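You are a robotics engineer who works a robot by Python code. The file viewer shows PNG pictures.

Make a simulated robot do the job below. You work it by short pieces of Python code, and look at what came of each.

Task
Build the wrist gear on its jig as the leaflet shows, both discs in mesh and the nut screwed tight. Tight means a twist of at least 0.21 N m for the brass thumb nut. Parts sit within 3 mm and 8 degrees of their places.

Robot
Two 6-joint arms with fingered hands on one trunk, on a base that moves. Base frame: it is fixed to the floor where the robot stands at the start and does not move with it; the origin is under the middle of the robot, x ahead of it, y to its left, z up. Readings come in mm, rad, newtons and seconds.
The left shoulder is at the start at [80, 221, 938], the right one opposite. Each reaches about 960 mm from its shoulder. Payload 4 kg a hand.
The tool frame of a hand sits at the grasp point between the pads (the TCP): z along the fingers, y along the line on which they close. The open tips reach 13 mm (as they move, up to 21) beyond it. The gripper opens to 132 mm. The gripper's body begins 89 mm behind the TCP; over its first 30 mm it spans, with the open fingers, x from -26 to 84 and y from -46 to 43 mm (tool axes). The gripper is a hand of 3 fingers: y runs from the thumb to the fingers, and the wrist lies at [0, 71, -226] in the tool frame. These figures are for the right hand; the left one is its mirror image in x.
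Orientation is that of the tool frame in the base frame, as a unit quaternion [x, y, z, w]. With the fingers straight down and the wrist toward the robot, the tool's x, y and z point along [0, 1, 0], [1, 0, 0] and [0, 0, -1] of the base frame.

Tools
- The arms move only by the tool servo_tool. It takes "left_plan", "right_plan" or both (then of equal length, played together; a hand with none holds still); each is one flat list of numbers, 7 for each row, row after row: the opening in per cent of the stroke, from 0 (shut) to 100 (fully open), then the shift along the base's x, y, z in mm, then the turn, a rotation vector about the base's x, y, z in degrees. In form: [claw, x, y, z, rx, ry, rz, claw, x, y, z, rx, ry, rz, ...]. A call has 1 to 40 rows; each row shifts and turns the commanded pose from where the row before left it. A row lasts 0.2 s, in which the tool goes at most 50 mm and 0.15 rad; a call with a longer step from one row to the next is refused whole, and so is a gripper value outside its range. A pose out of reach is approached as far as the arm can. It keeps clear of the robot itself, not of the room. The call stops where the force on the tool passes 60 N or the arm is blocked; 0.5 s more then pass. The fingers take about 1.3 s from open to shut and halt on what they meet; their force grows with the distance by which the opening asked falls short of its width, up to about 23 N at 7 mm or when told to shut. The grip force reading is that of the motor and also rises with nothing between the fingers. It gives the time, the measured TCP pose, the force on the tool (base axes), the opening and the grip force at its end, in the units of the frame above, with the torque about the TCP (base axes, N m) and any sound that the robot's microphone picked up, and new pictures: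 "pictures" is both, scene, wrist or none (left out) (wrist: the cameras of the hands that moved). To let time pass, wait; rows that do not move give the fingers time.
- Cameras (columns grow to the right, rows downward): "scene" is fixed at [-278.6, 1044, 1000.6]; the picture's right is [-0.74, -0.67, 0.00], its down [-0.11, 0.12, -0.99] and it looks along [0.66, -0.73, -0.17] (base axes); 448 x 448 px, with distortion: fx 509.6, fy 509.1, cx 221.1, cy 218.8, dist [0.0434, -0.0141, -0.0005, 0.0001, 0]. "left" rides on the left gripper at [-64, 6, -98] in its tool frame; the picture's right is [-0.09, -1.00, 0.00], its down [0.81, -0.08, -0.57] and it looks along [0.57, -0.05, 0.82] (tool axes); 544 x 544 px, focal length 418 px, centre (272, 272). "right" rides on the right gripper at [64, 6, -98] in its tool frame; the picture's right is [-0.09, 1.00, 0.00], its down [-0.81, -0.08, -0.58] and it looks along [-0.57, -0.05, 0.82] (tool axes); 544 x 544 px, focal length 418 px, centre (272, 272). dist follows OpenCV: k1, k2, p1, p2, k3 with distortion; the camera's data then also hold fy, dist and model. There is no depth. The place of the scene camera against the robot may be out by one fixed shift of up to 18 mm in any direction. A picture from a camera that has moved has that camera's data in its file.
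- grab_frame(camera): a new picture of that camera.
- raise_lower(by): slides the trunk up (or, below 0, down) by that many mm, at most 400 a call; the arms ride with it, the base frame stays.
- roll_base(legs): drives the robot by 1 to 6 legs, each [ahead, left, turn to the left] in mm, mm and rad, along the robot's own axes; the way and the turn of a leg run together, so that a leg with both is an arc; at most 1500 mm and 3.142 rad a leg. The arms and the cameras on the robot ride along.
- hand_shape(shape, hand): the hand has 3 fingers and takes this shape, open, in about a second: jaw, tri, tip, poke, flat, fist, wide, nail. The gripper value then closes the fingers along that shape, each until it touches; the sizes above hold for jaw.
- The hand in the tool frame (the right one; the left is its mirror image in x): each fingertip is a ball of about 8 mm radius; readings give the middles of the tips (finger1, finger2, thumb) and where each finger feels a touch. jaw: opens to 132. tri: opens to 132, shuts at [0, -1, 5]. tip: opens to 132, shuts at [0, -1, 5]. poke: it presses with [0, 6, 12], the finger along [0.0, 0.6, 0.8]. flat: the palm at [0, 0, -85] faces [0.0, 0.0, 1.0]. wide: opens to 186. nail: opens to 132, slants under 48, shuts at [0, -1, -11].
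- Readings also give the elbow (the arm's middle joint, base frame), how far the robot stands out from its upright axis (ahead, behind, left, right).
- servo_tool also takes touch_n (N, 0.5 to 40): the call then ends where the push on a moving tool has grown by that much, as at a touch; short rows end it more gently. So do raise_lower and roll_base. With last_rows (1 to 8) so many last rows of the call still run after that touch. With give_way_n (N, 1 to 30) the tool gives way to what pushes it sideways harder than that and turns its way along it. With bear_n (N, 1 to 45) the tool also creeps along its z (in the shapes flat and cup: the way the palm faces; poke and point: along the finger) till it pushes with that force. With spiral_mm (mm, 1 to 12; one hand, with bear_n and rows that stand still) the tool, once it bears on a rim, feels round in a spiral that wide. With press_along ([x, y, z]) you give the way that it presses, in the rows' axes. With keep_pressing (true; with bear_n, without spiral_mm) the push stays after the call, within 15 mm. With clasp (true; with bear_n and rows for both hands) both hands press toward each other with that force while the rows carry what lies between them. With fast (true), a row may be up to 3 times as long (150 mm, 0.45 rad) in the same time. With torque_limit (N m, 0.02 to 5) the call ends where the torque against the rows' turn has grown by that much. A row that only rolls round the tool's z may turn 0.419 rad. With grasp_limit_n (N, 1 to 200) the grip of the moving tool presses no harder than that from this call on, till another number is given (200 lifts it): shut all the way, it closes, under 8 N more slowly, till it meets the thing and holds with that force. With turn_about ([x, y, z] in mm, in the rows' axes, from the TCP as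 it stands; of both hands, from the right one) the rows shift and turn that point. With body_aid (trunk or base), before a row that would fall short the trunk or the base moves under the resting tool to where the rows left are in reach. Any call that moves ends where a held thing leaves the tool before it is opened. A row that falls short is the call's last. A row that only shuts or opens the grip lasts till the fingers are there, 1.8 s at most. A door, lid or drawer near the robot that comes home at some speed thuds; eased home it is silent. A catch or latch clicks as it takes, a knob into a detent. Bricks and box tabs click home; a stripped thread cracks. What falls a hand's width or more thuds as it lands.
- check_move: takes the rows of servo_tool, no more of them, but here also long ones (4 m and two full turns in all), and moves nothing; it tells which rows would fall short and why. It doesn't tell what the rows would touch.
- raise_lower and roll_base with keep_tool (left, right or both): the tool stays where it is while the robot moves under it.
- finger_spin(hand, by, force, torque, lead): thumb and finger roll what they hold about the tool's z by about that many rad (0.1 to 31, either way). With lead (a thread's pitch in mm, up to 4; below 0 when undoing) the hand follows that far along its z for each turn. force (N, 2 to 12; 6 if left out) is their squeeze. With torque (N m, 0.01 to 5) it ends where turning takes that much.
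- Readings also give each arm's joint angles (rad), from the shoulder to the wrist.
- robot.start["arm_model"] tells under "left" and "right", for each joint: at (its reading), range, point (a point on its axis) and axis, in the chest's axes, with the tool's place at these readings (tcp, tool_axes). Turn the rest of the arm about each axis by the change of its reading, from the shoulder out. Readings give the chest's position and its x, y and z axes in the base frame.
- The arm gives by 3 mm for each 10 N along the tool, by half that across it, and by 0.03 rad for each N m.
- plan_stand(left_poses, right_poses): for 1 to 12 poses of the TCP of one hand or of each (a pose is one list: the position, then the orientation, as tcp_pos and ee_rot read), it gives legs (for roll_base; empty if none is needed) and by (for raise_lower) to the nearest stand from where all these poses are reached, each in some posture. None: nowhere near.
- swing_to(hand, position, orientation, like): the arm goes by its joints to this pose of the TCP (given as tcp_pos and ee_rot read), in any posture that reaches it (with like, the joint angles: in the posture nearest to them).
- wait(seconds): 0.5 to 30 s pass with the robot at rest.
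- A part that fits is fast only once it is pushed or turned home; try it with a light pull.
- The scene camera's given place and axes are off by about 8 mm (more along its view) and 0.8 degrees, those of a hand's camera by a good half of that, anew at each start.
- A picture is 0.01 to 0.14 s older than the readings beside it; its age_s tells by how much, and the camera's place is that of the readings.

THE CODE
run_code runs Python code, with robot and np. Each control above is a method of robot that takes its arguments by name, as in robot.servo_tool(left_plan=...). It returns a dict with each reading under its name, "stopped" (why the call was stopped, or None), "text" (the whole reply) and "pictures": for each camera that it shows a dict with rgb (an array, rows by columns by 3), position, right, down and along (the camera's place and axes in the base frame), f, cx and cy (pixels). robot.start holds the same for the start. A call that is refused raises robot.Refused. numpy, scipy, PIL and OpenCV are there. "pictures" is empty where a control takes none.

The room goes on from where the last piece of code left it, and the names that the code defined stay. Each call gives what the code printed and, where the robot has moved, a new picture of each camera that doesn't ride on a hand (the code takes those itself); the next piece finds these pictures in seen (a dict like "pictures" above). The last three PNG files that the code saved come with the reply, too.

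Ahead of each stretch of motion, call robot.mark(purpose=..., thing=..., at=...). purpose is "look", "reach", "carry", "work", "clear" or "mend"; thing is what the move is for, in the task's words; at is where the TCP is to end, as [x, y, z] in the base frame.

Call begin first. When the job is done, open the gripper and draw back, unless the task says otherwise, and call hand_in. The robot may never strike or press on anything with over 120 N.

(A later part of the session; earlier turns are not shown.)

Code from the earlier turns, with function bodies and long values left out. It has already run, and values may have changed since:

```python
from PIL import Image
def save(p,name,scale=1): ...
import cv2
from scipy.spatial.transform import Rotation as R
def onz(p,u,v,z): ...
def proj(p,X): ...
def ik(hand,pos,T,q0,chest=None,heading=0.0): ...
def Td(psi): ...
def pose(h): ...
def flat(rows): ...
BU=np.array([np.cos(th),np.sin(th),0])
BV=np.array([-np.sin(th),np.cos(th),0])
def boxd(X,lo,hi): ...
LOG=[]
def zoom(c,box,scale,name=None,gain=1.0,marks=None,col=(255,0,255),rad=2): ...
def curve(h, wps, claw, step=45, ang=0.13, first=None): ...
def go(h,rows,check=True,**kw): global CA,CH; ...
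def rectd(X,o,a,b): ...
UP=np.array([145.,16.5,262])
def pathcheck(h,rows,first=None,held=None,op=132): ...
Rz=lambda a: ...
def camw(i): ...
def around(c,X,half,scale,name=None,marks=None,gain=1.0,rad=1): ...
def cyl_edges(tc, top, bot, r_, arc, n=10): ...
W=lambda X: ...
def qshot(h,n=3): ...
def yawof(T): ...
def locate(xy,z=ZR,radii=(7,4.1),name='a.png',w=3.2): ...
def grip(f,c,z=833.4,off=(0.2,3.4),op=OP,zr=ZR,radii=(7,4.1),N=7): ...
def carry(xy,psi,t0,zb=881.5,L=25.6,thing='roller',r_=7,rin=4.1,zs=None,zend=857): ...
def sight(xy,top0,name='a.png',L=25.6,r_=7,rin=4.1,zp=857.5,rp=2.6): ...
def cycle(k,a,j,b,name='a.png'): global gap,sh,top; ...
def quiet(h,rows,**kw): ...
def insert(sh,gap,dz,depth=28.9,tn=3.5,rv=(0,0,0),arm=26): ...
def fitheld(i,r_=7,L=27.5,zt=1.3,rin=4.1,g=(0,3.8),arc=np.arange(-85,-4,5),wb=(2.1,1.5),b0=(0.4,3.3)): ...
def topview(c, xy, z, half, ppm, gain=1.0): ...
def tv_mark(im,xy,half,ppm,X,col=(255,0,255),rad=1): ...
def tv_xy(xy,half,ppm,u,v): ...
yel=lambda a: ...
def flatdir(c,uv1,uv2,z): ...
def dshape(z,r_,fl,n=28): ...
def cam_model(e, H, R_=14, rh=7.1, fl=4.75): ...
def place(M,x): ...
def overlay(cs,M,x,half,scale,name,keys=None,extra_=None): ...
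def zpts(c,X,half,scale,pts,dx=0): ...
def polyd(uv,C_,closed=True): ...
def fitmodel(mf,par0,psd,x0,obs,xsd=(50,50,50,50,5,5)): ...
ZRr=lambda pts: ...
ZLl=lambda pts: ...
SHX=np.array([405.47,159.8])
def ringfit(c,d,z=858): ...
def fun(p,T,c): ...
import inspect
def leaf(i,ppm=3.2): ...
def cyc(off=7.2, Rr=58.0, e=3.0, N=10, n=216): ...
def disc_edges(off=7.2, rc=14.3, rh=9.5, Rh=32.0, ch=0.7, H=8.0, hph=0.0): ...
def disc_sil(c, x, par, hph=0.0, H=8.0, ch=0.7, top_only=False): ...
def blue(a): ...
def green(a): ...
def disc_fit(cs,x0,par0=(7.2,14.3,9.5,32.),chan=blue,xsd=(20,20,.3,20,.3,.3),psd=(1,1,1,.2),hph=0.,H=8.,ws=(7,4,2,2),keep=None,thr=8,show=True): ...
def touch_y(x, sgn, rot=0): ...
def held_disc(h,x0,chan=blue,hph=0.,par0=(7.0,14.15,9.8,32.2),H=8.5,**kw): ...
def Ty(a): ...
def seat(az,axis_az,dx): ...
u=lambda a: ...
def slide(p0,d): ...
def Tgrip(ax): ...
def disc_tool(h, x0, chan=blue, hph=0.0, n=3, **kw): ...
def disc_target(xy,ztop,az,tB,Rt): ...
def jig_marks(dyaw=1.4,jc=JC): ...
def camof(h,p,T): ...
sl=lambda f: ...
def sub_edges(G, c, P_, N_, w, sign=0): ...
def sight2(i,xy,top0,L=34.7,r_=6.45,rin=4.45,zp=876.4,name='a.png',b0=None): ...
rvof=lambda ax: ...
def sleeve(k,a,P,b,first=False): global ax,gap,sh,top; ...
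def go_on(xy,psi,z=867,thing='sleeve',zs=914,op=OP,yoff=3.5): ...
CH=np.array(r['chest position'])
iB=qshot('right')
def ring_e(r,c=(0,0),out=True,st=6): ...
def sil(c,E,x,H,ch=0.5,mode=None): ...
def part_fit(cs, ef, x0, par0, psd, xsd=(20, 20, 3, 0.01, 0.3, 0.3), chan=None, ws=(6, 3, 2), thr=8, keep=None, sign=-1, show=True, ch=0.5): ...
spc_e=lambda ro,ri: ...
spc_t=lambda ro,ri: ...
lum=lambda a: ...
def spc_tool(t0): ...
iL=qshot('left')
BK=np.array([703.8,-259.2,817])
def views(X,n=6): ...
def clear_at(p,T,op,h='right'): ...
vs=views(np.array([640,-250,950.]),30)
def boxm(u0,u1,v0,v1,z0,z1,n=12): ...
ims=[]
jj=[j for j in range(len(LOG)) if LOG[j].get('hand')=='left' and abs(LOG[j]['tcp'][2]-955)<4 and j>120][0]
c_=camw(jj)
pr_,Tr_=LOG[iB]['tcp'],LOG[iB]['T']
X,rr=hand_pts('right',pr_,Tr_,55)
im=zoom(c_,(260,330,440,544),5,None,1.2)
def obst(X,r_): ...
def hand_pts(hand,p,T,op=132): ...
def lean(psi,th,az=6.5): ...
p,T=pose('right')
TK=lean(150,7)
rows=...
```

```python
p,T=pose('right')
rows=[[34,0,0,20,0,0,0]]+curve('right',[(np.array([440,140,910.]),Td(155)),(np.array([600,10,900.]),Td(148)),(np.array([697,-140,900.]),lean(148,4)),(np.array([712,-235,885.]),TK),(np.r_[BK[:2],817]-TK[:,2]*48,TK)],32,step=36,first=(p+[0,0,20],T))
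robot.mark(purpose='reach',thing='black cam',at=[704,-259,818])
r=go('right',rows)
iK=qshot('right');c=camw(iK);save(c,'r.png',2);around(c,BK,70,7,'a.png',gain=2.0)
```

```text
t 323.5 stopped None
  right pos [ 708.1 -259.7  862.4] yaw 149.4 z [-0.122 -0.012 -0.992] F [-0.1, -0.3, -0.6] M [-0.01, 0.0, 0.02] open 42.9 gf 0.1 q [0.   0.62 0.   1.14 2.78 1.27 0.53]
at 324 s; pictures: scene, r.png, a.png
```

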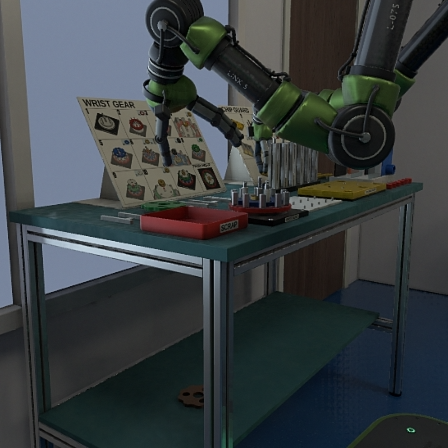

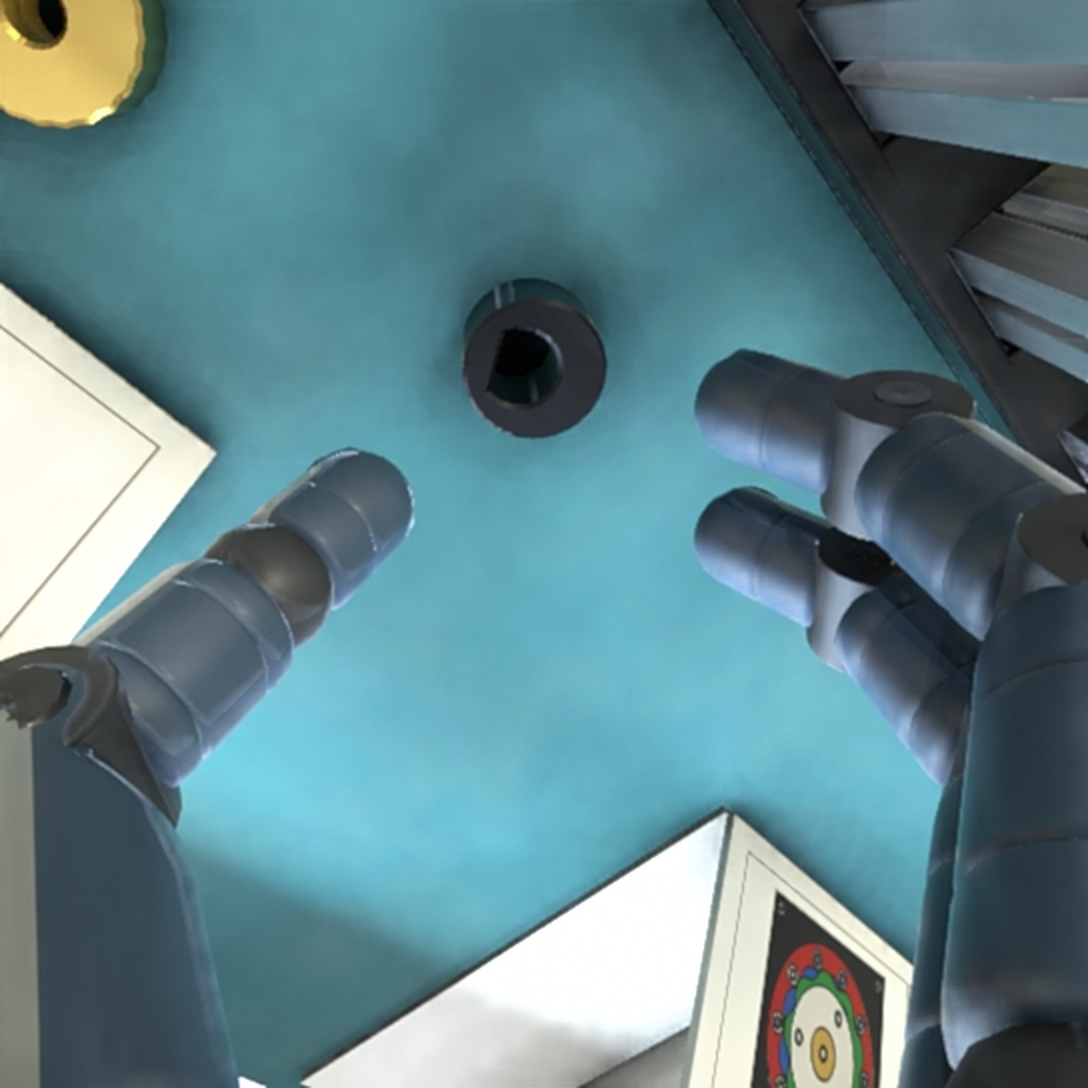

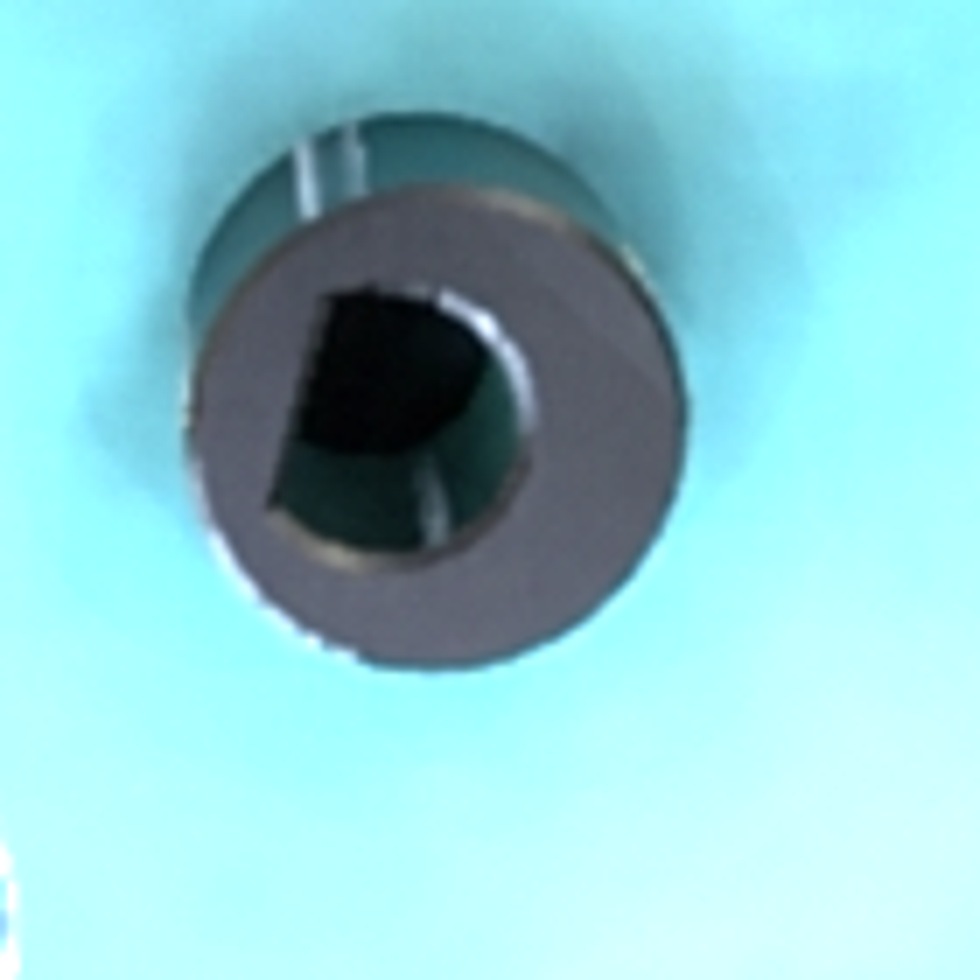

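```python
def d_e(r_,fl,n=30):
    a0=np.arccos(fl/r_);a=np.linspace(a0+.12,2*np.pi-a0-.12,n);uu=np.stack([np.cos(a),np.sin(a)],1);h=np.sqrt(r_*r_-fl*fl)*0.85
    return np.r_[uu*r_,np.stack([np.full(14,fl),np.linspace(-h,h,14)],1)],np.r_[-uu,np.tile([-1.,0],(14,1))]
cam_e=lambda ro,e,rh,fl:[('rim',*ring_e(ro,(e,0))),('holetop',*d_e(rh,fl))]
c=camw(iK);x0=np.r_[onz(c,261,183.5,818),309,0,0]
for k in range(2):
    y,mk=part_fit([c],cam_e,x0,(14,-3,7.5,5.1,17),(.02,.2,.5,.5,2),xsd=(20,20,3,20,.3,.3),ws=(4,2.5,1.5),thr=3,ch=0.4);x0=y[:6]
yK=y;around(c,y[:3],55,9,'a.png',mk[0],gain=2.2)
print('bottom z',y[2]-y[-1])
```

```text
pose [ 707.04 -263.7   811.64  304.86   -0.11   -2.56] sd [0.15 0.28 0.81 1.38 0.31 1.14] 
par [14.   -3.63  7.56  5.21 18.72] n [100] med px 0.24
pose [ 707.06 -263.81  811.99  307.12   -0.08   -2.58] sd [0.15 0.27 0.8  1.4  0.27 0.29] 
par [14.   -3.63  7.55  5.25 18.1 ] n [97] med px 0.16
bottom z 793.8914961949729
at 324 s; pictures: a.png
```

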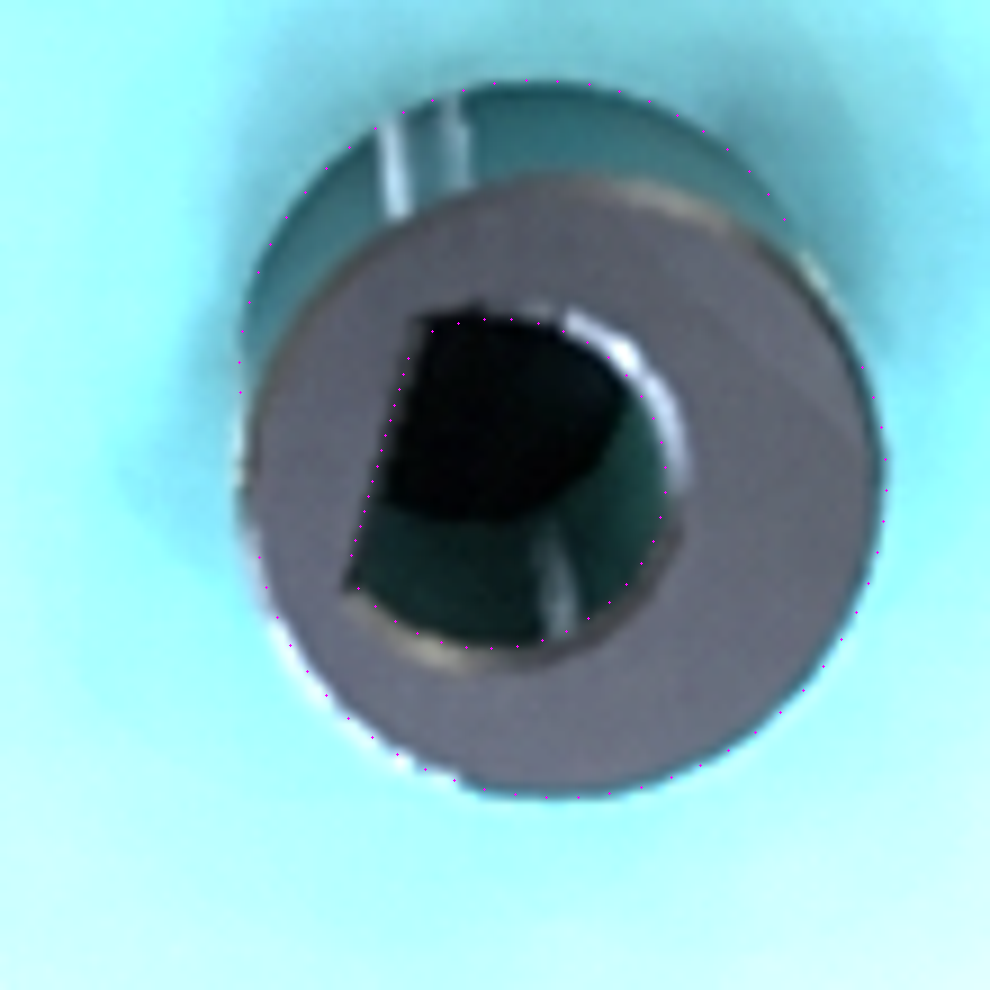

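```python
y,mk=part_fit([c],cam_e,np.r_[onz(c,261,183.5,818.3),307,0,0],(13.6,-3.3,7.3,5.1,17),(.5,.3,.5,.5,2),xsd=(20,20,.02,20,.1,.1),ws=(3,2,1.5),thr=3,ch=0.4)
cen=y[:2]+y[7]*u(y[3]);print(cen)
T=c['Tm'];tgt=np.r_[cen,812.9]-T@[0,2.3,4.5];d=tgt-c['p'];print(d,clear_at(tgt,T,42))
zt=T[:,2];d1=d-zt*14
r=go('right',[[32,*(d1/2),0,0,0]]*2,check=False)
r=go('right',[[32,*(zt*3.5),0,0,0]]*4,check=False,touch_n=3.5)
i=qshot('right');c2=camw(i)
y2,mk=part_fit([c,c2],cam_e,y[:6],y[6:],(.5,.3,.5,.5,2),xsd=(20,20,5,20,.1,.1),ws=(6,3,1.5),thr=3,ch=0.4)
y3,mk=part_fit([c2],cam_e,y2[:6],y2[6:],(.02,.3,.5,.5,2),xsd=(20,20,1,20,.1,.1),ws=(4,2,1.5),thr=3,ch=0.4)
cen=y3[:2]+y3[7]*u(y3[3]);print('axis in tool',c2['Tm'].T@(np.r_[cen,812.9]-c2['p']),'tips z',[(c2['p']+c2['Tm']@t)[2].round(1) for t in np.array(r['right_fingertips'])])
zoom(c2,(130,130,430,380),3.5,'a.png',1.6,mk[0],rad=1)
```

```text
pose [ 706.12 -265.83  818.3   307.41   -0.01   -0.02] sd [0.08 0.09 0.02 1.78 0.1  0.1 ] 
par [13.36 -3.36  7.23  4.97 19.79] n [96] med px 0.25
[ 704.08090649 -263.16052552]
[ -1.94035629  -4.60915547 -45.22385634] {'leaf': (117, 14), 'chip': (15, 5), 'rack': (16, 3)}
t 324.5 stopped None
  right pos [ 708.8 -263.7  833. ] yaw 149.4 z [-0.119 -0.013 -0.993] F [0.2, 0.4, 0.0] M [0.02, -0.02, 0.0] open 42.9 gf 0.0 q [0.01 0.62 0.   1.05 2.77 1.18 0.55]
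t 325.8 stopped None
  right pos [ 707.9 -264.5  818.9] yaw 149.4 z [-0.117 -0.012 -0.993] F [0.5, 0.2, 0.1] M [-0.01, 0.04, -0.03] open 42.9 gf 0.0 q [0.01 0.61 0.   1.02 2.77 1.15 0.57]
pose [ 705.94 -266.72  820.75  308.47   -0.05   -0.05] sd [0.08 0.14 0.31 0.98 0.12 0.12] 
par [13.34 -3.16  7.14  4.91 17.27] n [91, 100] med px 0.31
pose [ 705.9  -267.08  821.4   308.62   -0.07   -0.05] sd [0.13 0.25 0.49 0.95 0.11 0.1 ] 
par [13.34 -3.02  7.12  4.89 16.57] n [98] med px 0.21
axis in tool [2.07706581 2.68950391 6.2148082 ] tips z [np.float64(817.1), np.float64(815.1), np.float64(811.9)]
at 326 s; pictures: scene, a.png
```

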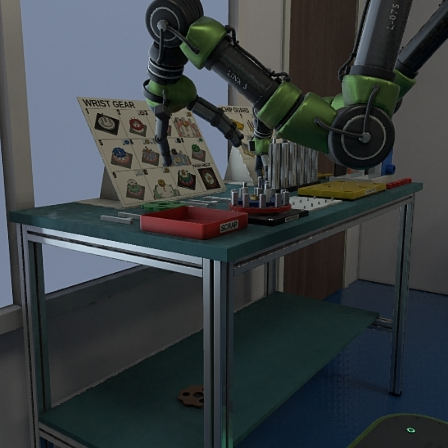

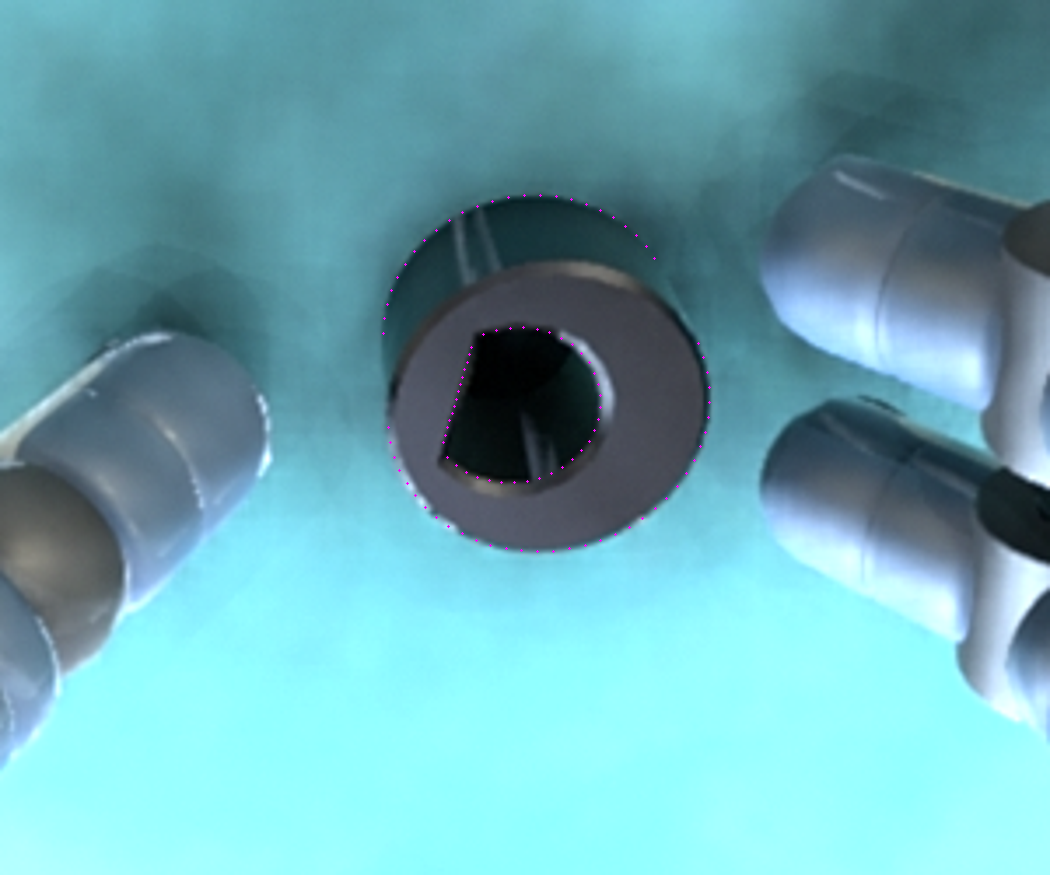

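```python
d=c2['Tm']@[1.5,0.3,1.2]
r=go('right',[[32,*d,0,0,0]],check=False)
r=go('right',[[0,0,0,0,0,0,0]],check=False,grasp_limit_n=7);print(r['right_fingertips'])
robot.mark(purpose='carry',thing='black cam',at=[551,77,819])
r=go('right',[[0,1,0,8,0,0,0],[0,2,1,12,0,0,0]],check=False)
PK=(13.5,-3.05,7.15,4.9,17.3)
def cam_tool(t0,Rt0,tsd=4,gain=1.6,keep=None,ws=(7,4,2,1.5)):
    i=qshot('right');c=camw(i);x=np.r_[c['p']+c['Tm']@t0,R.from_matrix(c['Tm']@Rt0).as_euler('zyx',degrees=True)]
    y,mk=part_fit([c],cam_e,x,PK,(.02,.05,.2,.2,.3),xsd=(20,20,5,20,tsd,tsd),ws=ws,thr=3,ch=0.4,keep=keep)
    Rd=R.from_euler('zyx',y[3:6],degrees=True).as_matrix();t=c['Tm'].T@(y[:3]-c['p']);print('in tool',t.round(2),'normal',Rd[:,2].round(3));return i,c,y,t,c['Tm'].T@Rd,mk[0]
t0=c2['Tm'].T@(np.r_[y3[:2]+[0.5,0.8],820]-c2['p']-d)
i,c,y,tK,RK,mk=cam_tool(t0,c2['Tm'].T@Rz(308.5));zoom(c,(130,130,430,380),3.5,'a.png',1.6,mk,rad=1)
```

```text
t 327.0 stopped None
  right pos [ 707.6 -264.3  818.6] yaw 149.5 z [-0.116 -0.014 -0.993] F [0.2, -0.1, 1.7] M [-0.02, -0.08, 0.01] open 42.4 gf 0.2 q [0.01 0.61 0.   1.02 2.77 1.14 0.57]
   ['right_touch: [-, -, [-5.5, -33.7, 15.2]]']
t 329.2 stopped None
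  right pos [ 706.8 -263.8  816.9] yaw 149.4 z [-0.118 -0.015 -0.993] F [0.2, 0.2, -0.1] M [-0.02, -0.02, 0.0] open 21.1 gf 4.7 q [0.01 0.61 0.   1.02 2.77 1.14 0.57]
   ['left_mean force: [-0.07, 0.17, 0.0]', 'right_mean force: [0.1, -0.21, 0.45]', 'right_touch: [[8.6, 13.1, 4.6], [-7.4, 13.9, 5.6], [-1.0, -12.5, 4.7]]']
[[11.5, 18.8, 4.8], [-11.6, 18.8, 4.7], [0.0, -18.0, 3.9]]
t 330.3 stopped None
  right pos [ 709.8 -263.   836.7] yaw 149.4 z [-0.118 -0.015 -0.993] F [0.4, 0.0, -1.4] M [0.0, 0.01, -0.04] open 21.1 gf 7.1 q [0.   0.62 0.   1.07 2.78 1.2  0.55]
   ['right_touch: [[8.2, 12.9, 4.0], [-8.0, 14.2, 5.0], [-1.4, -12.1, 5.0]]']
pose [ 708.85 -264.62  839.8   -54.38    1.17   -1.05] sd [0.12 0.2  0.37 0.84 0.5  0.51] 
par [13.5  -3.02  7.34  4.72 17.37] n [92] med px 0.25
in tool [ 1.62  0.15 -2.42] normal [0.02  0.018 1.   ]
at 330 s; pictures: scene, a.png
```

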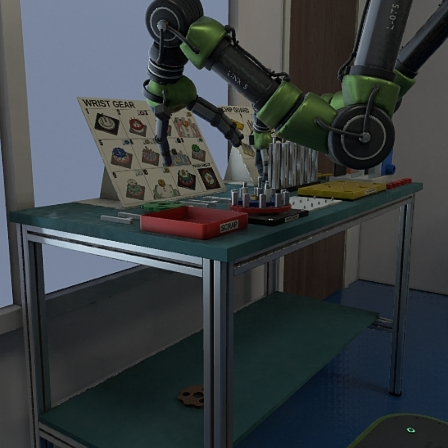

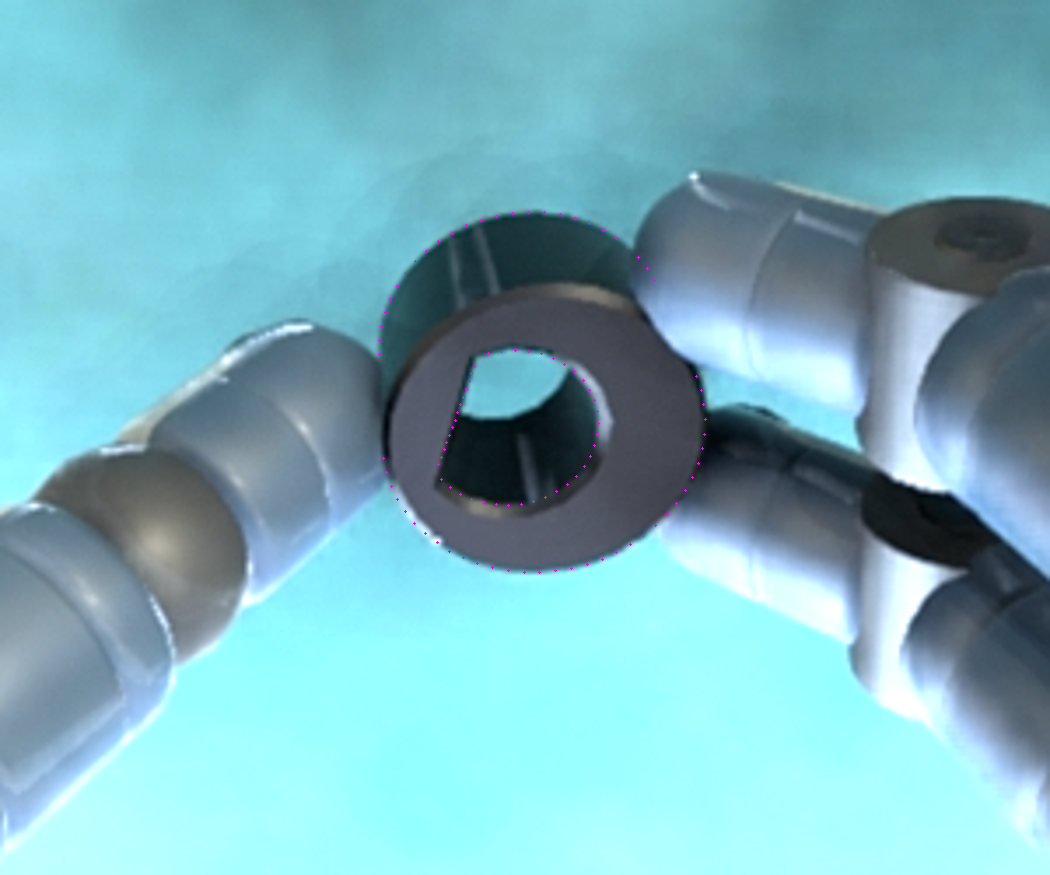

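```python
RS0=np.array([543.,85.]);TA=Rz(276.4)@RK.T;pa=np.r_[RS0,801.4+17.3]-TA@tK;print(yawof(TA),TA[:,2],pa)
p,T=pose('right');sl=lambda f:R.from_rotvec(f*R.from_matrix(TA@T.T).as_rotvec()).as_matrix()@T
rows=curve('right',[(np.array([714,-232,862.]),T),(np.array([703,-140,870.]),T),(np.array([655,-45,865.]),sl(0.35)),(np.array([570,55,850.]),sl(0.9)),(pa+[0,0,12],TA)],0,step=30)
pathcheck('right',rows,op=24)
r=go('right',rows)
i,c,y,tK,RK,mk=cam_tool(tK,RK);save(c,'r.png',2)
```

```text
120.32334355132774 [-0.08395776  0.05109005 -0.99515873] [544.26712468  85.81701438 816.1987497 ]
[ 714. -242.  858.] {'leaf': 109, 'chip': 36, 'rack': 29}
[ 713. -213.  865.] {'leaf': 92, 'chip': 54, 'rack': 32}
[ 710. -184.  868.] {'leaf': 75, 'chip': 78, 'rack': 33}
[ 706. -154.  870.] {'leaf': 61, 'chip': 106, 'rack': 32}
[ 699. -125.  870.] {'leaf': 45, 'chip': 134, 'rack': 33}
[687. -98. 869.] {'leaf': 46, 'chip': 162, 'rack': 24}
[672. -72. 867.] {'leaf': 57, 'chip': 189, 'rack': 21}
[656. -46. 865.] {'leaf': 69, 'chip': 217, 'rack': 40}
[639. -22. 863.] {'leaf': 82, 'chip': 244, 'rack': 65}
[619.   1. 861.] {'leaf': 98, 'chip': 271, 'rack': 93}
[599.  23. 857.] {'leaf': 113, 'chip': 298, 'rack': 122}
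[579.  44. 853.] {'leaf': 127, 'chip': 324, 'rack': 143}
[560.  66. 844.] {'leaf': 140, 'chip': 350, 'rack': 166}
[544.  86. 828.] {'leaf': 149, 'chip': 371, 'rack': 186}
t 333.8 stopped None
  right pos [543.1  85.3 828.2] yaw 120.7 z [-0.085  0.06  -0.995] F [-0.1, 0.5, -1.5] M [0.03, 0.02, 0.0] open 21.0 gf 6.8 q [-0.67  0.53  0.    1.18  2.53  1.8   1.57]
   ['right_touch: [[7.5, 12.7, 4.4], [-7.7, 14.5, 4.5], [-0.9, -12.7, 5.2]]']
pose [543.51  85.52 830.47 -78.45   1.08   0.27] sd [0.23 0.17 0.45 0.81 0.61 0.54] 
par [13.5  -2.75  8.05  4.84 18.37] n [93] med px 0.23
in tool [ 0.21  0.14 -1.88] normal [ 0.019 -0.005  1.   ]
at 334 s; pictures: scene, r.png
```

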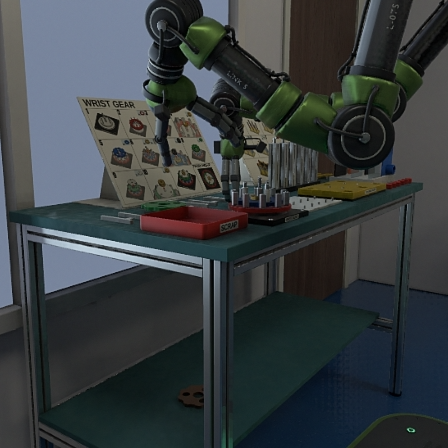

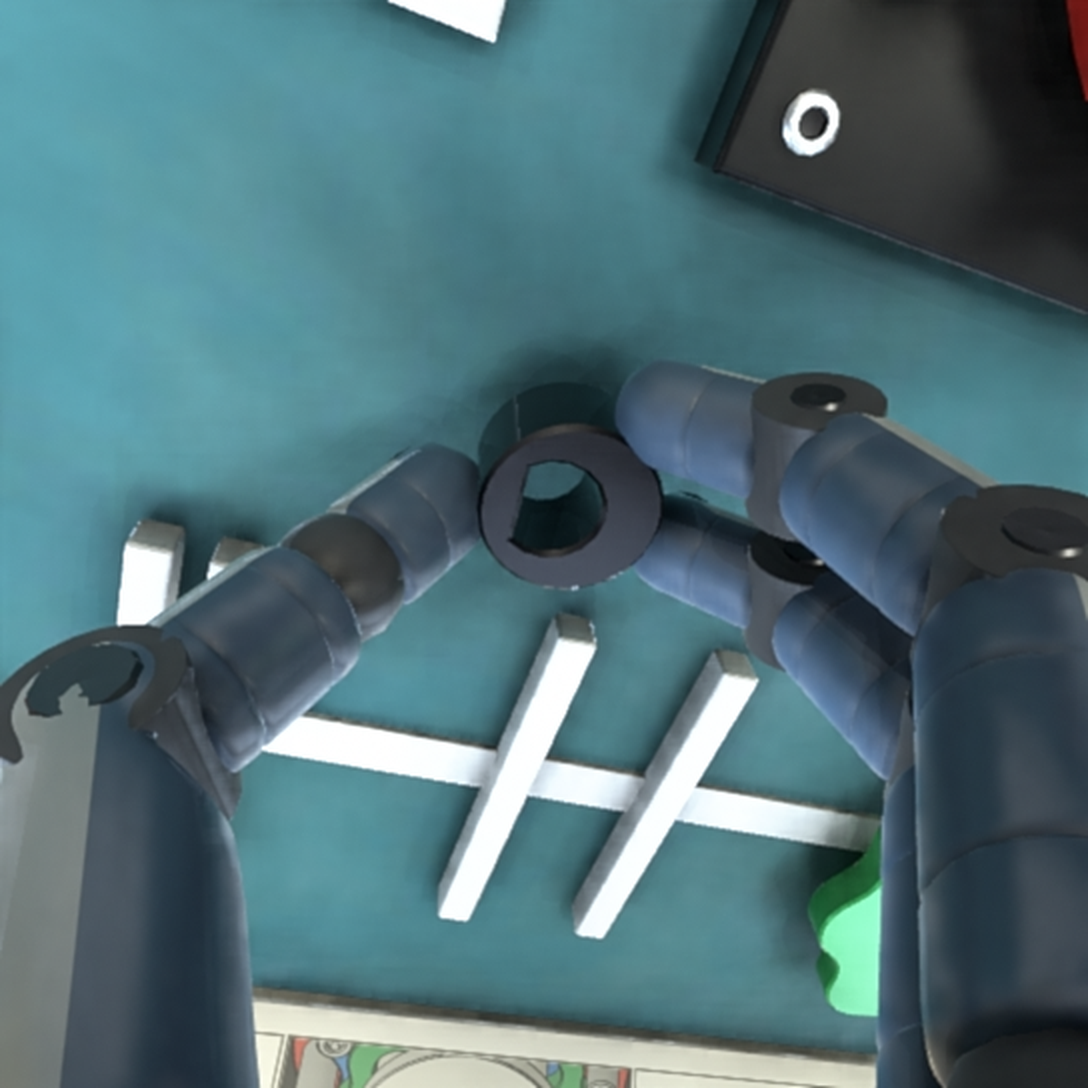

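```python
r=go('right',[[0,0,0,-4,0,0,0]]*2+[[0,0,0,-2,0,0,0]]*4,check=False,touch_n=3)
r=go('right',[[30,0,0,0,0,0,0]],check=False)
c=camw(qshot('right'));y,mk=part_fit([c],cam_e,[543.5,85.5,819.3,280,0,0],PK,(.02,.05,.2,.2,.3),xsd=(20,20,.5,20,.1,.1),ws=(7,4,2,1.5),thr=3,ch=0.4)
cen=y[:2]-3*u(y[3]);psi2=156.3+(y[3]-276.4);T1=Td(psi2);tgt=np.r_[cen,820.2]-2.4*T1[:,1];print(cen,psi2)
robot.mark(purpose='reach',thing='black cam',at=[float(v) for v in tgt])
p,T=pose('right');sl=lambda f:R.from_rotvec(f*R.from_matrix(T1@T.T).as_rotvec()).as_matrix()@T
r=go('right',curve('right',[(p*0.6+tgt*0.4+[0,0,1.5],sl(0.4)),(tgt,T1)],30))
c1=c;c=camw(qshot('right'));y2,mk=part_fit([c1,c],cam_e,y[:6],PK,(.1,.05,.2,.2,.5),xsd=(20,20,2,20,.1,.1),ws=(7,4,2,1.5),thr=3,ch=0.4)
y,mk=part_fit([c],cam_e,y2[:6],PK,(.02,.05,.2,.2,.3),xsd=(20,20,.5,20,.1,.1),ws=(5,3,1.5),thr=3,ch=0.4)
cen=y[:2]-3*u(y[3]);print('top centre in tool',c['Tm'].T@(np.r_[cen,y[2]]-c['p']));zoom(c,(130,130,430,380),3.5,'a.png',1.6,mk[0],rad=1)
```

```text
t 335.7 stopped stopped in row 6 (right hand): the force on the tool changed by as much as was asked; the commanded pose now lies on the row's line, as far along as the tool got
  right pos [545.2  85.6 816.1] yaw 120.5 z [-0.086  0.051 -0.995] F [0.9, -0.2, 0.3] M [0.01, 0.0, 0.02] open 20.7 gf 6.8 q [-0.67  0.54  0.    1.14  2.53  1.77  1.59]
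   ['right_touch: [[8.7, 12.7, 4.6], [-8.6, 13.6, 4.9], [-1.1, -11.7, 3.6]]', "stopped in row 6 (right hand): the force on the tool changed by as much as was asked; the commanded pose now lies on the row's line, as far along as the tool got"]
t 337.0 stopped None
  right pos [545.   85.7 816.6] yaw 120.5 z [-0.086  0.051 -0.995] F [0.0, 1.2, 1.5] M [-0.03, -0.04, -0.01] open 42.1 gf 0.1 q [-0.67  0.54  0.    1.14  2.53  1.78  1.59]
   ['left_mean force: [-0.05, -0.1, -0.02]', 'right_mean force: [-0.01, 0.03, 0.66]', 'right_touch: [-, -, [-5.3, -33.5, 14.3]]']
pose [544.11  85.33 819.56 281.86   1.33  -0.06] sd [0.16 0.13 0.3  0.87 0.48 0.16] 
par [13.5  -2.83  8.01  4.58 17.41] n [99] med px 0.20
[543.49634954  88.26282494] 161.7637532523109
t 338.9 stopped None
  right pos [544.7  86.7 821.3] yaw 161.6 z [-0.002 -0.001 -1.   ] F [0.4, -0.1, -0.2] M [0.03, 0.01, -0.02] open 39.6 gf 0.2 q [-0.7   0.37  0.    1.4   2.55  1.39  1.01]
pose [543.18  84.83 821.51 285.12   1.31  -1.8 ] sd [0.08 0.09 0.18 0.9  0.11 0.56] 
par [13.36 -2.69  7.86  4.92 16.68] n [98, 94] med px 0.36
pose [543.11  85.04 821.07 283.8    1.32  -1.83] sd [0.11 0.26 0.39 1.25 0.1  0.11] 
par [13.5  -2.66  8.    5.19 16.59] n [99] med px 0.23
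top centre in tool [-0.38453443  2.43942507 -0.01256413]
at 339 s; pictures: scene, a.png
```

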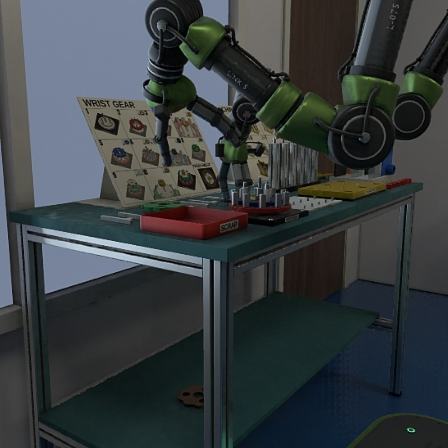

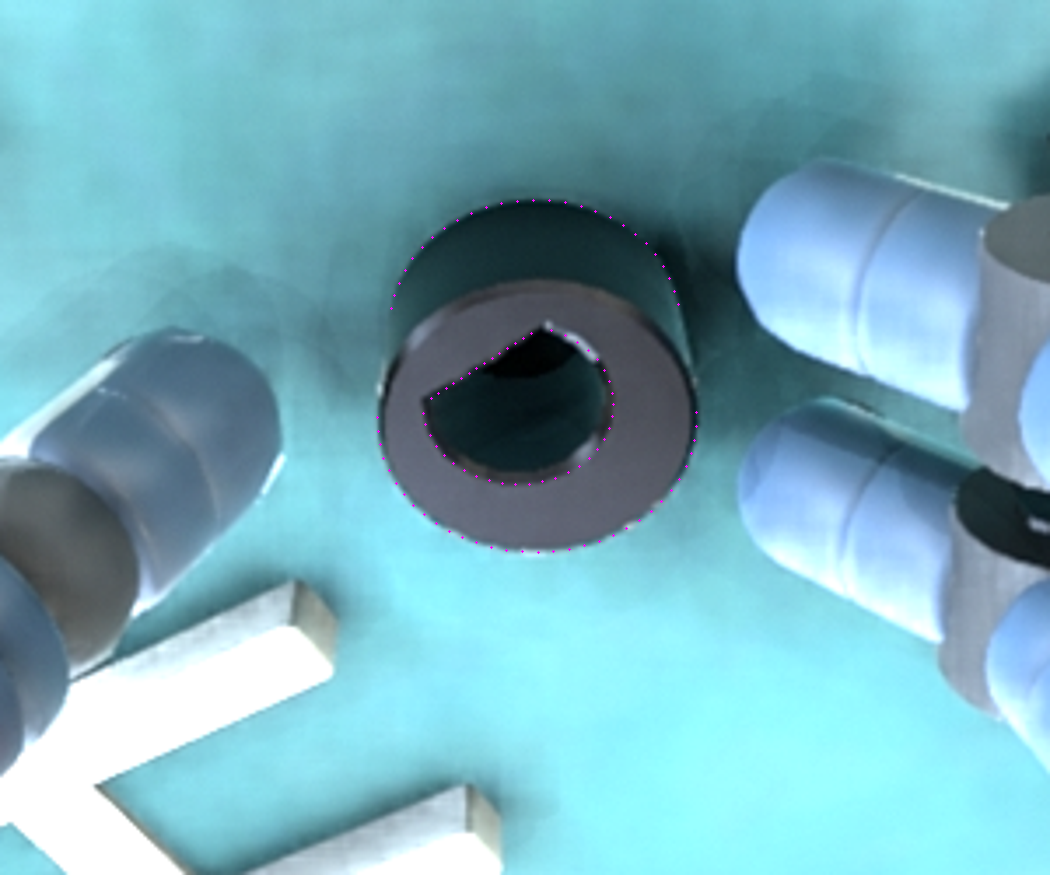

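```python
t0=c['Tm'].T@(np.r_[y[:2]+[0.3,0.6],820.3]-c['p']);R0=c['Tm'].T@Rz(283)
r=go('right',[[0,0,0,0,0,0,0]],check=False,grasp_limit_n=7)
PK=(13.5,-2.85,7.9,5.2,17)
i,c,y,tK,RK,mk=cam_tool(t0,R0,tsd=0.3,ws=(5,3,1.5))
robot.mark(purpose='carry',thing='black cam',at=[406,162,877])
TJ=Rz(276.4)@RK.T;pj=np.r_[SHX,911]-TJ@tK;print(yawof(TJ),TJ[:,2],pj)
p,T=pose('right');sl=lambda f:R.from_rotvec(f*R.from_matrix(TJ@T.T).as_rotvec()).as_matrix()@T
rows=curve('right',[(p+[-1,1,25],T),(np.array([515,103,885.]),sl(0.4)),(np.array([455,136,912.]),sl(0.8)),(pj,TJ)],0,step=24)
r=go('right',rows)
i,c,y,tK,RK,mk=cam_tool(tK,RK,tsd=1,ws=(4,2.5,1.5))
zoom(c,(130,60,430,380),3.5,'a.png',1.3,marks=np.r_[mk,proj(c,jig_marks())],rad=1);iL=qshot('left');zoom(LOG[iL],(140,170,320,350),5,'l.png',1.3)
```

```text
t 340.2 stopped None
  right pos [545.   87.  820.8] yaw 161.6 z [-0.002 -0.001 -1.   ] F [1.3, 1.1, -0.3] M [0.02, 0.03, -0.01] open 20.4 gf 5.6 q [-0.7   0.37  0.    1.4   2.55  1.39  1.01]
   ['left_mean force: [0.0, 0.22, 0.08]', 'right_mean force: [-0.05, -0.27, 0.05]', 'right_touch: [[6.8, 13.6, 5.2], [-8.4, 14.2, 5.2], [-1.9, -10.8, 4.6]]']
pose [543.3   87.61 817.95 -79.31  -0.15  -3.21] sd [0.14 0.38 0.6  1.01 0.37 0.66] 
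par [13.5  -2.85  8.13  5.73 18.78] n [94] med px 0.26
in tool [0.02 1.62 2.61] normal [-0.003  0.056  0.998]
157.31199970164474 [ 0.00028339  0.05516804 -0.99847704] [406.97166751 159.05372125 913.57378435]
t 342.7 stopped None
  right pos [406.9 161.1 912.8] yaw 157.5 z [-0.     0.058 -0.998] F [0.1, 0.2, -0.6] M [-0.03, -0.03, 0.06] open 20.9 gf 7.1 q [-0.99  0.32  0.    1.76  2.47  1.81  1.15]
   ['right_touch: [[7.1, 14.3, 5.7], [-9.4, 15.5, 5.3], [-2.2, -11.3, 4.1]]']
pose [405.29 161.38 910.04 -84.85  -0.6   -0.06] sd [0.16 0.44 0.64 1.16 0.53 0.53] 
par [13.5  -2.86  8.33  5.38 18.81] n [88] med px 0.21
in tool [0.06 1.85 2.82] normal [-0.011  0.001  1.   ]
at 343 s; pictures: scene, a.png, l.png
```

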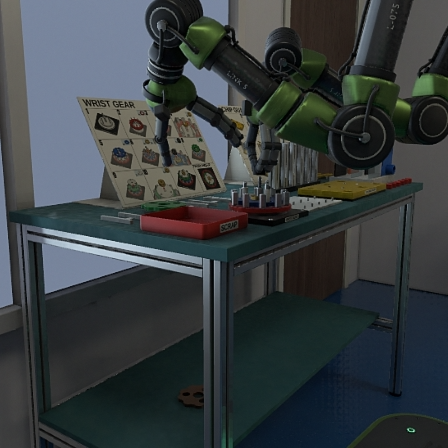

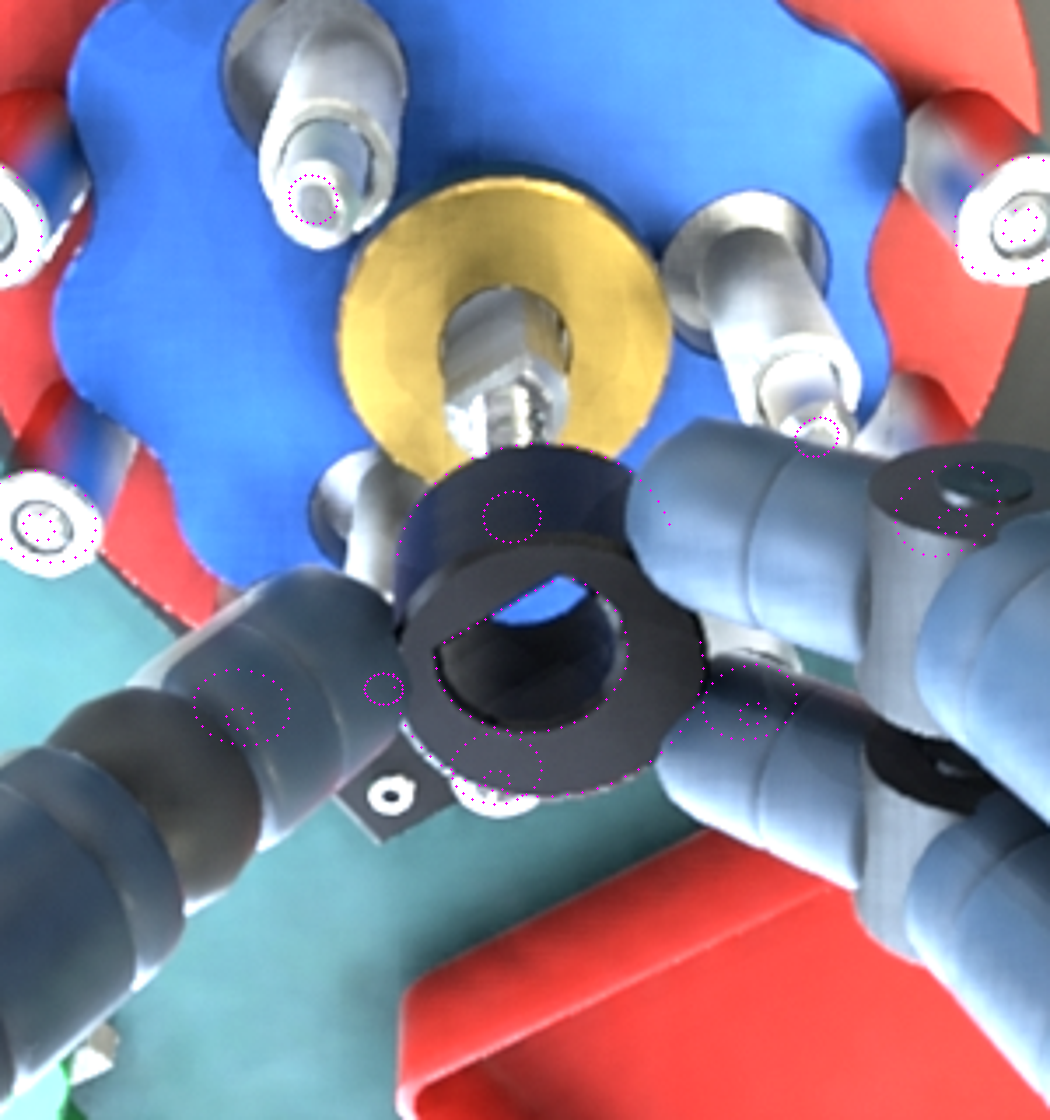

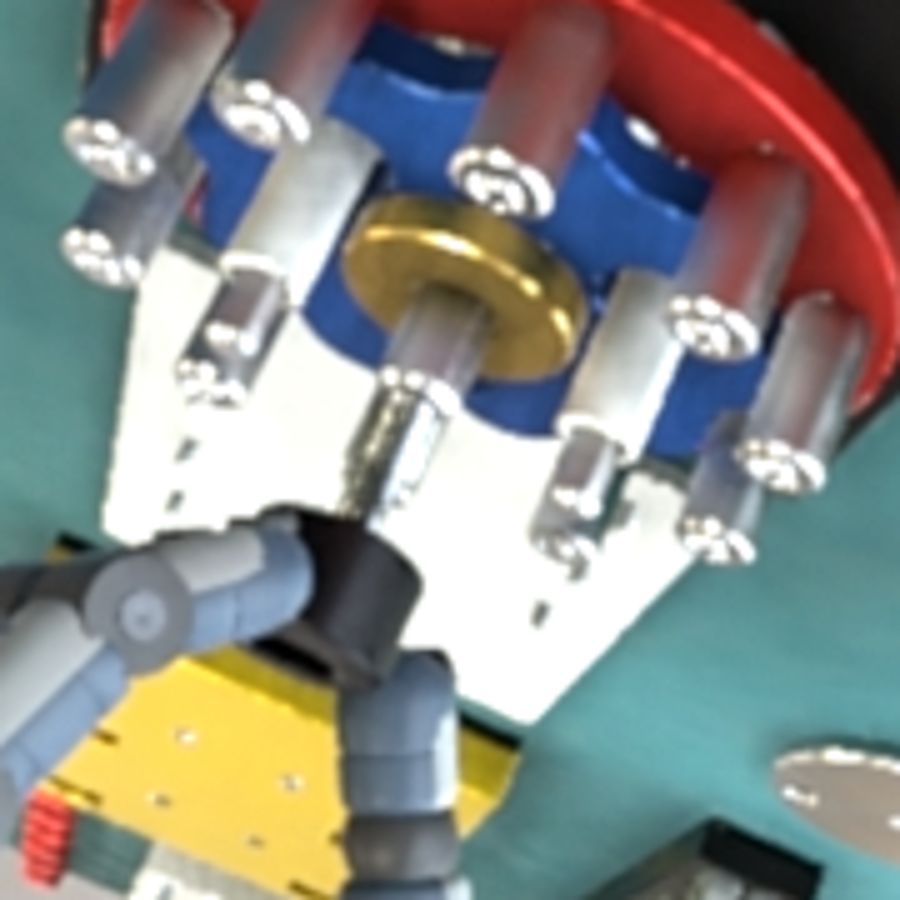

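```python
src=inspect.getsource(part_fit)
src=src.replace("f=lambda y:np.concatenate([((proj(c,S(c,y)[0])-q)*n).sum(1)[ok]*2 for c,ok,q,n in obs]+[(y-y0)/sd])","f=lambda y:np.concatenate([rob(((proj(c,S(c,y)[0])-q)*n).sum(1)[ok]*2) for c,ok,q,n in obs]+[(y-y0)/sd])").replace("least_squares(f,y,loss='cauchy')","least_squares(f,y)").replace("return y,[proj(c,S(c,y)[0]) for c in cs]","return y,[proj(c,S(c,y)[0])[ok] for c,ok,q,n in obs]")
rob=lambda r:np.sign(r)*np.sqrt(np.log1p(r*r));PF_SRC=src;exec(src)
def unhidden(c,P_,tips,m=1.5):
    # points whose sight line passes clear of the fingertips and end links
    o=np.array(c['position']);d=P_-o;L=np.linalg.norm(d,axis=1);d/=L[:,None];ok=np.ones(len(P_),bool)
    for t in tips:
        sg=np.sign(t[1])
        for s in np.linspace(0,1,6):
            X=c['p']+c['Tm']@(np.array(t)+s*np.array([0,17*sg,-14]))-o;a=d@X;ok&=np.sqrt(np.maximum(X@X-a*a,0))>8+m
    return ok
idx=[j for j in range(len(LOG)-8,len(LOG)) if LOG[j]['hand']=='right'];print([(j,LOG[j]['tcp'].round()) for j in idx])
jo,jc,jh=idx[-3:]
cam_r=lambda ro,e:[('rim',*ring_e(ro,(e,0),st=4))]
gray=lambda a:np.sqrt(a.sum(-1)/3)*16
co=camw(jo);yo,mko=part_fit([co],cam_r,[543.3,85.5,820,283,0,0],(13.5,-3,17.3),(.3,.001,2),xsd=(20,20,.01,.01,.01,.01),ws=(4,2,1.5),thr=2,chan=gray,sign=1)
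tips=[[11.7,18.8,4.8],[-11.7,18.8,4.7],[0,-18,3.9]];kp=lambda c,P_,K:unhidden(c,P_,tips)
ims=[around(co,yo[:3],70,4,None,mko[0],1.6)]
for j,x0 in ((jc,[543.3,86,820,283,0,0]),(jh,[405.3,160.5,912,276,0,-3])):
    cc=camw(j);yy,mk=part_fit([cc],cam_r,x0,yo[6:],(.01,.001,.01),xsd=(20,20,1.0,.01,6,6),ws=(5,3,1.5),thr=2,chan=gray,sign=1,keep=kp)
    print('  in tool',(cc['Tm'].T@(yy[:3]-cc['p'])).round(2),(cc['Tm'].T@R.from_euler('zyx',yy[3:6],degrees=True).apply([0,0,1.])).round(3));ims.append(around(cc,yy[:3],70,4,None,mk[0],1.6))
print('  open: in tool',(co['Tm'].T@(yo[:3]-co['p'])).round(2))
Image.fromarray(np.concatenate(ims,1)).save('a.png')
```

```text
[(158, array([ 708., -264.,  819.])), (159, array([ 710., -263.,  837.])), (160, array([543.,  85., 828.])), (161, array([545.,  86., 817.])), (162, array([545.,  87., 821.])), (163, array([545.,  87., 821.])), (164, array([407., 161., 913.]))]
pose [543.17  84.92 820.   283.    -0.    -0.  ] sd [0.04 0.06 0.01 0.01 0.01 0.01] 
par [13.65 -3.   16.67] n [81] med px 0.21
pose [542.68  85.61 820.13 283.    -0.22  -2.08] sd [0.23 0.45 0.29 0.01 1.29 2.48] 
par [13.65 -3.   16.67] n [53] med px 0.17
  in tool [2.12 1.58 0.43] [-0.032  0.016 -0.999]
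pose [403.98 158.96 911.87 276.    -3.41   3.41] sd [0.2  0.66 0.22 0.01 1.04 2.82] 
par [13.65 -3.   16.67] n [56] med px 0.17
  in tool [2.7  2.17 0.84] [ 0.025  0.055 -0.998]
  open: in tool [2.26 0.75 1.06]
at 343 s; pictures: a.png
```

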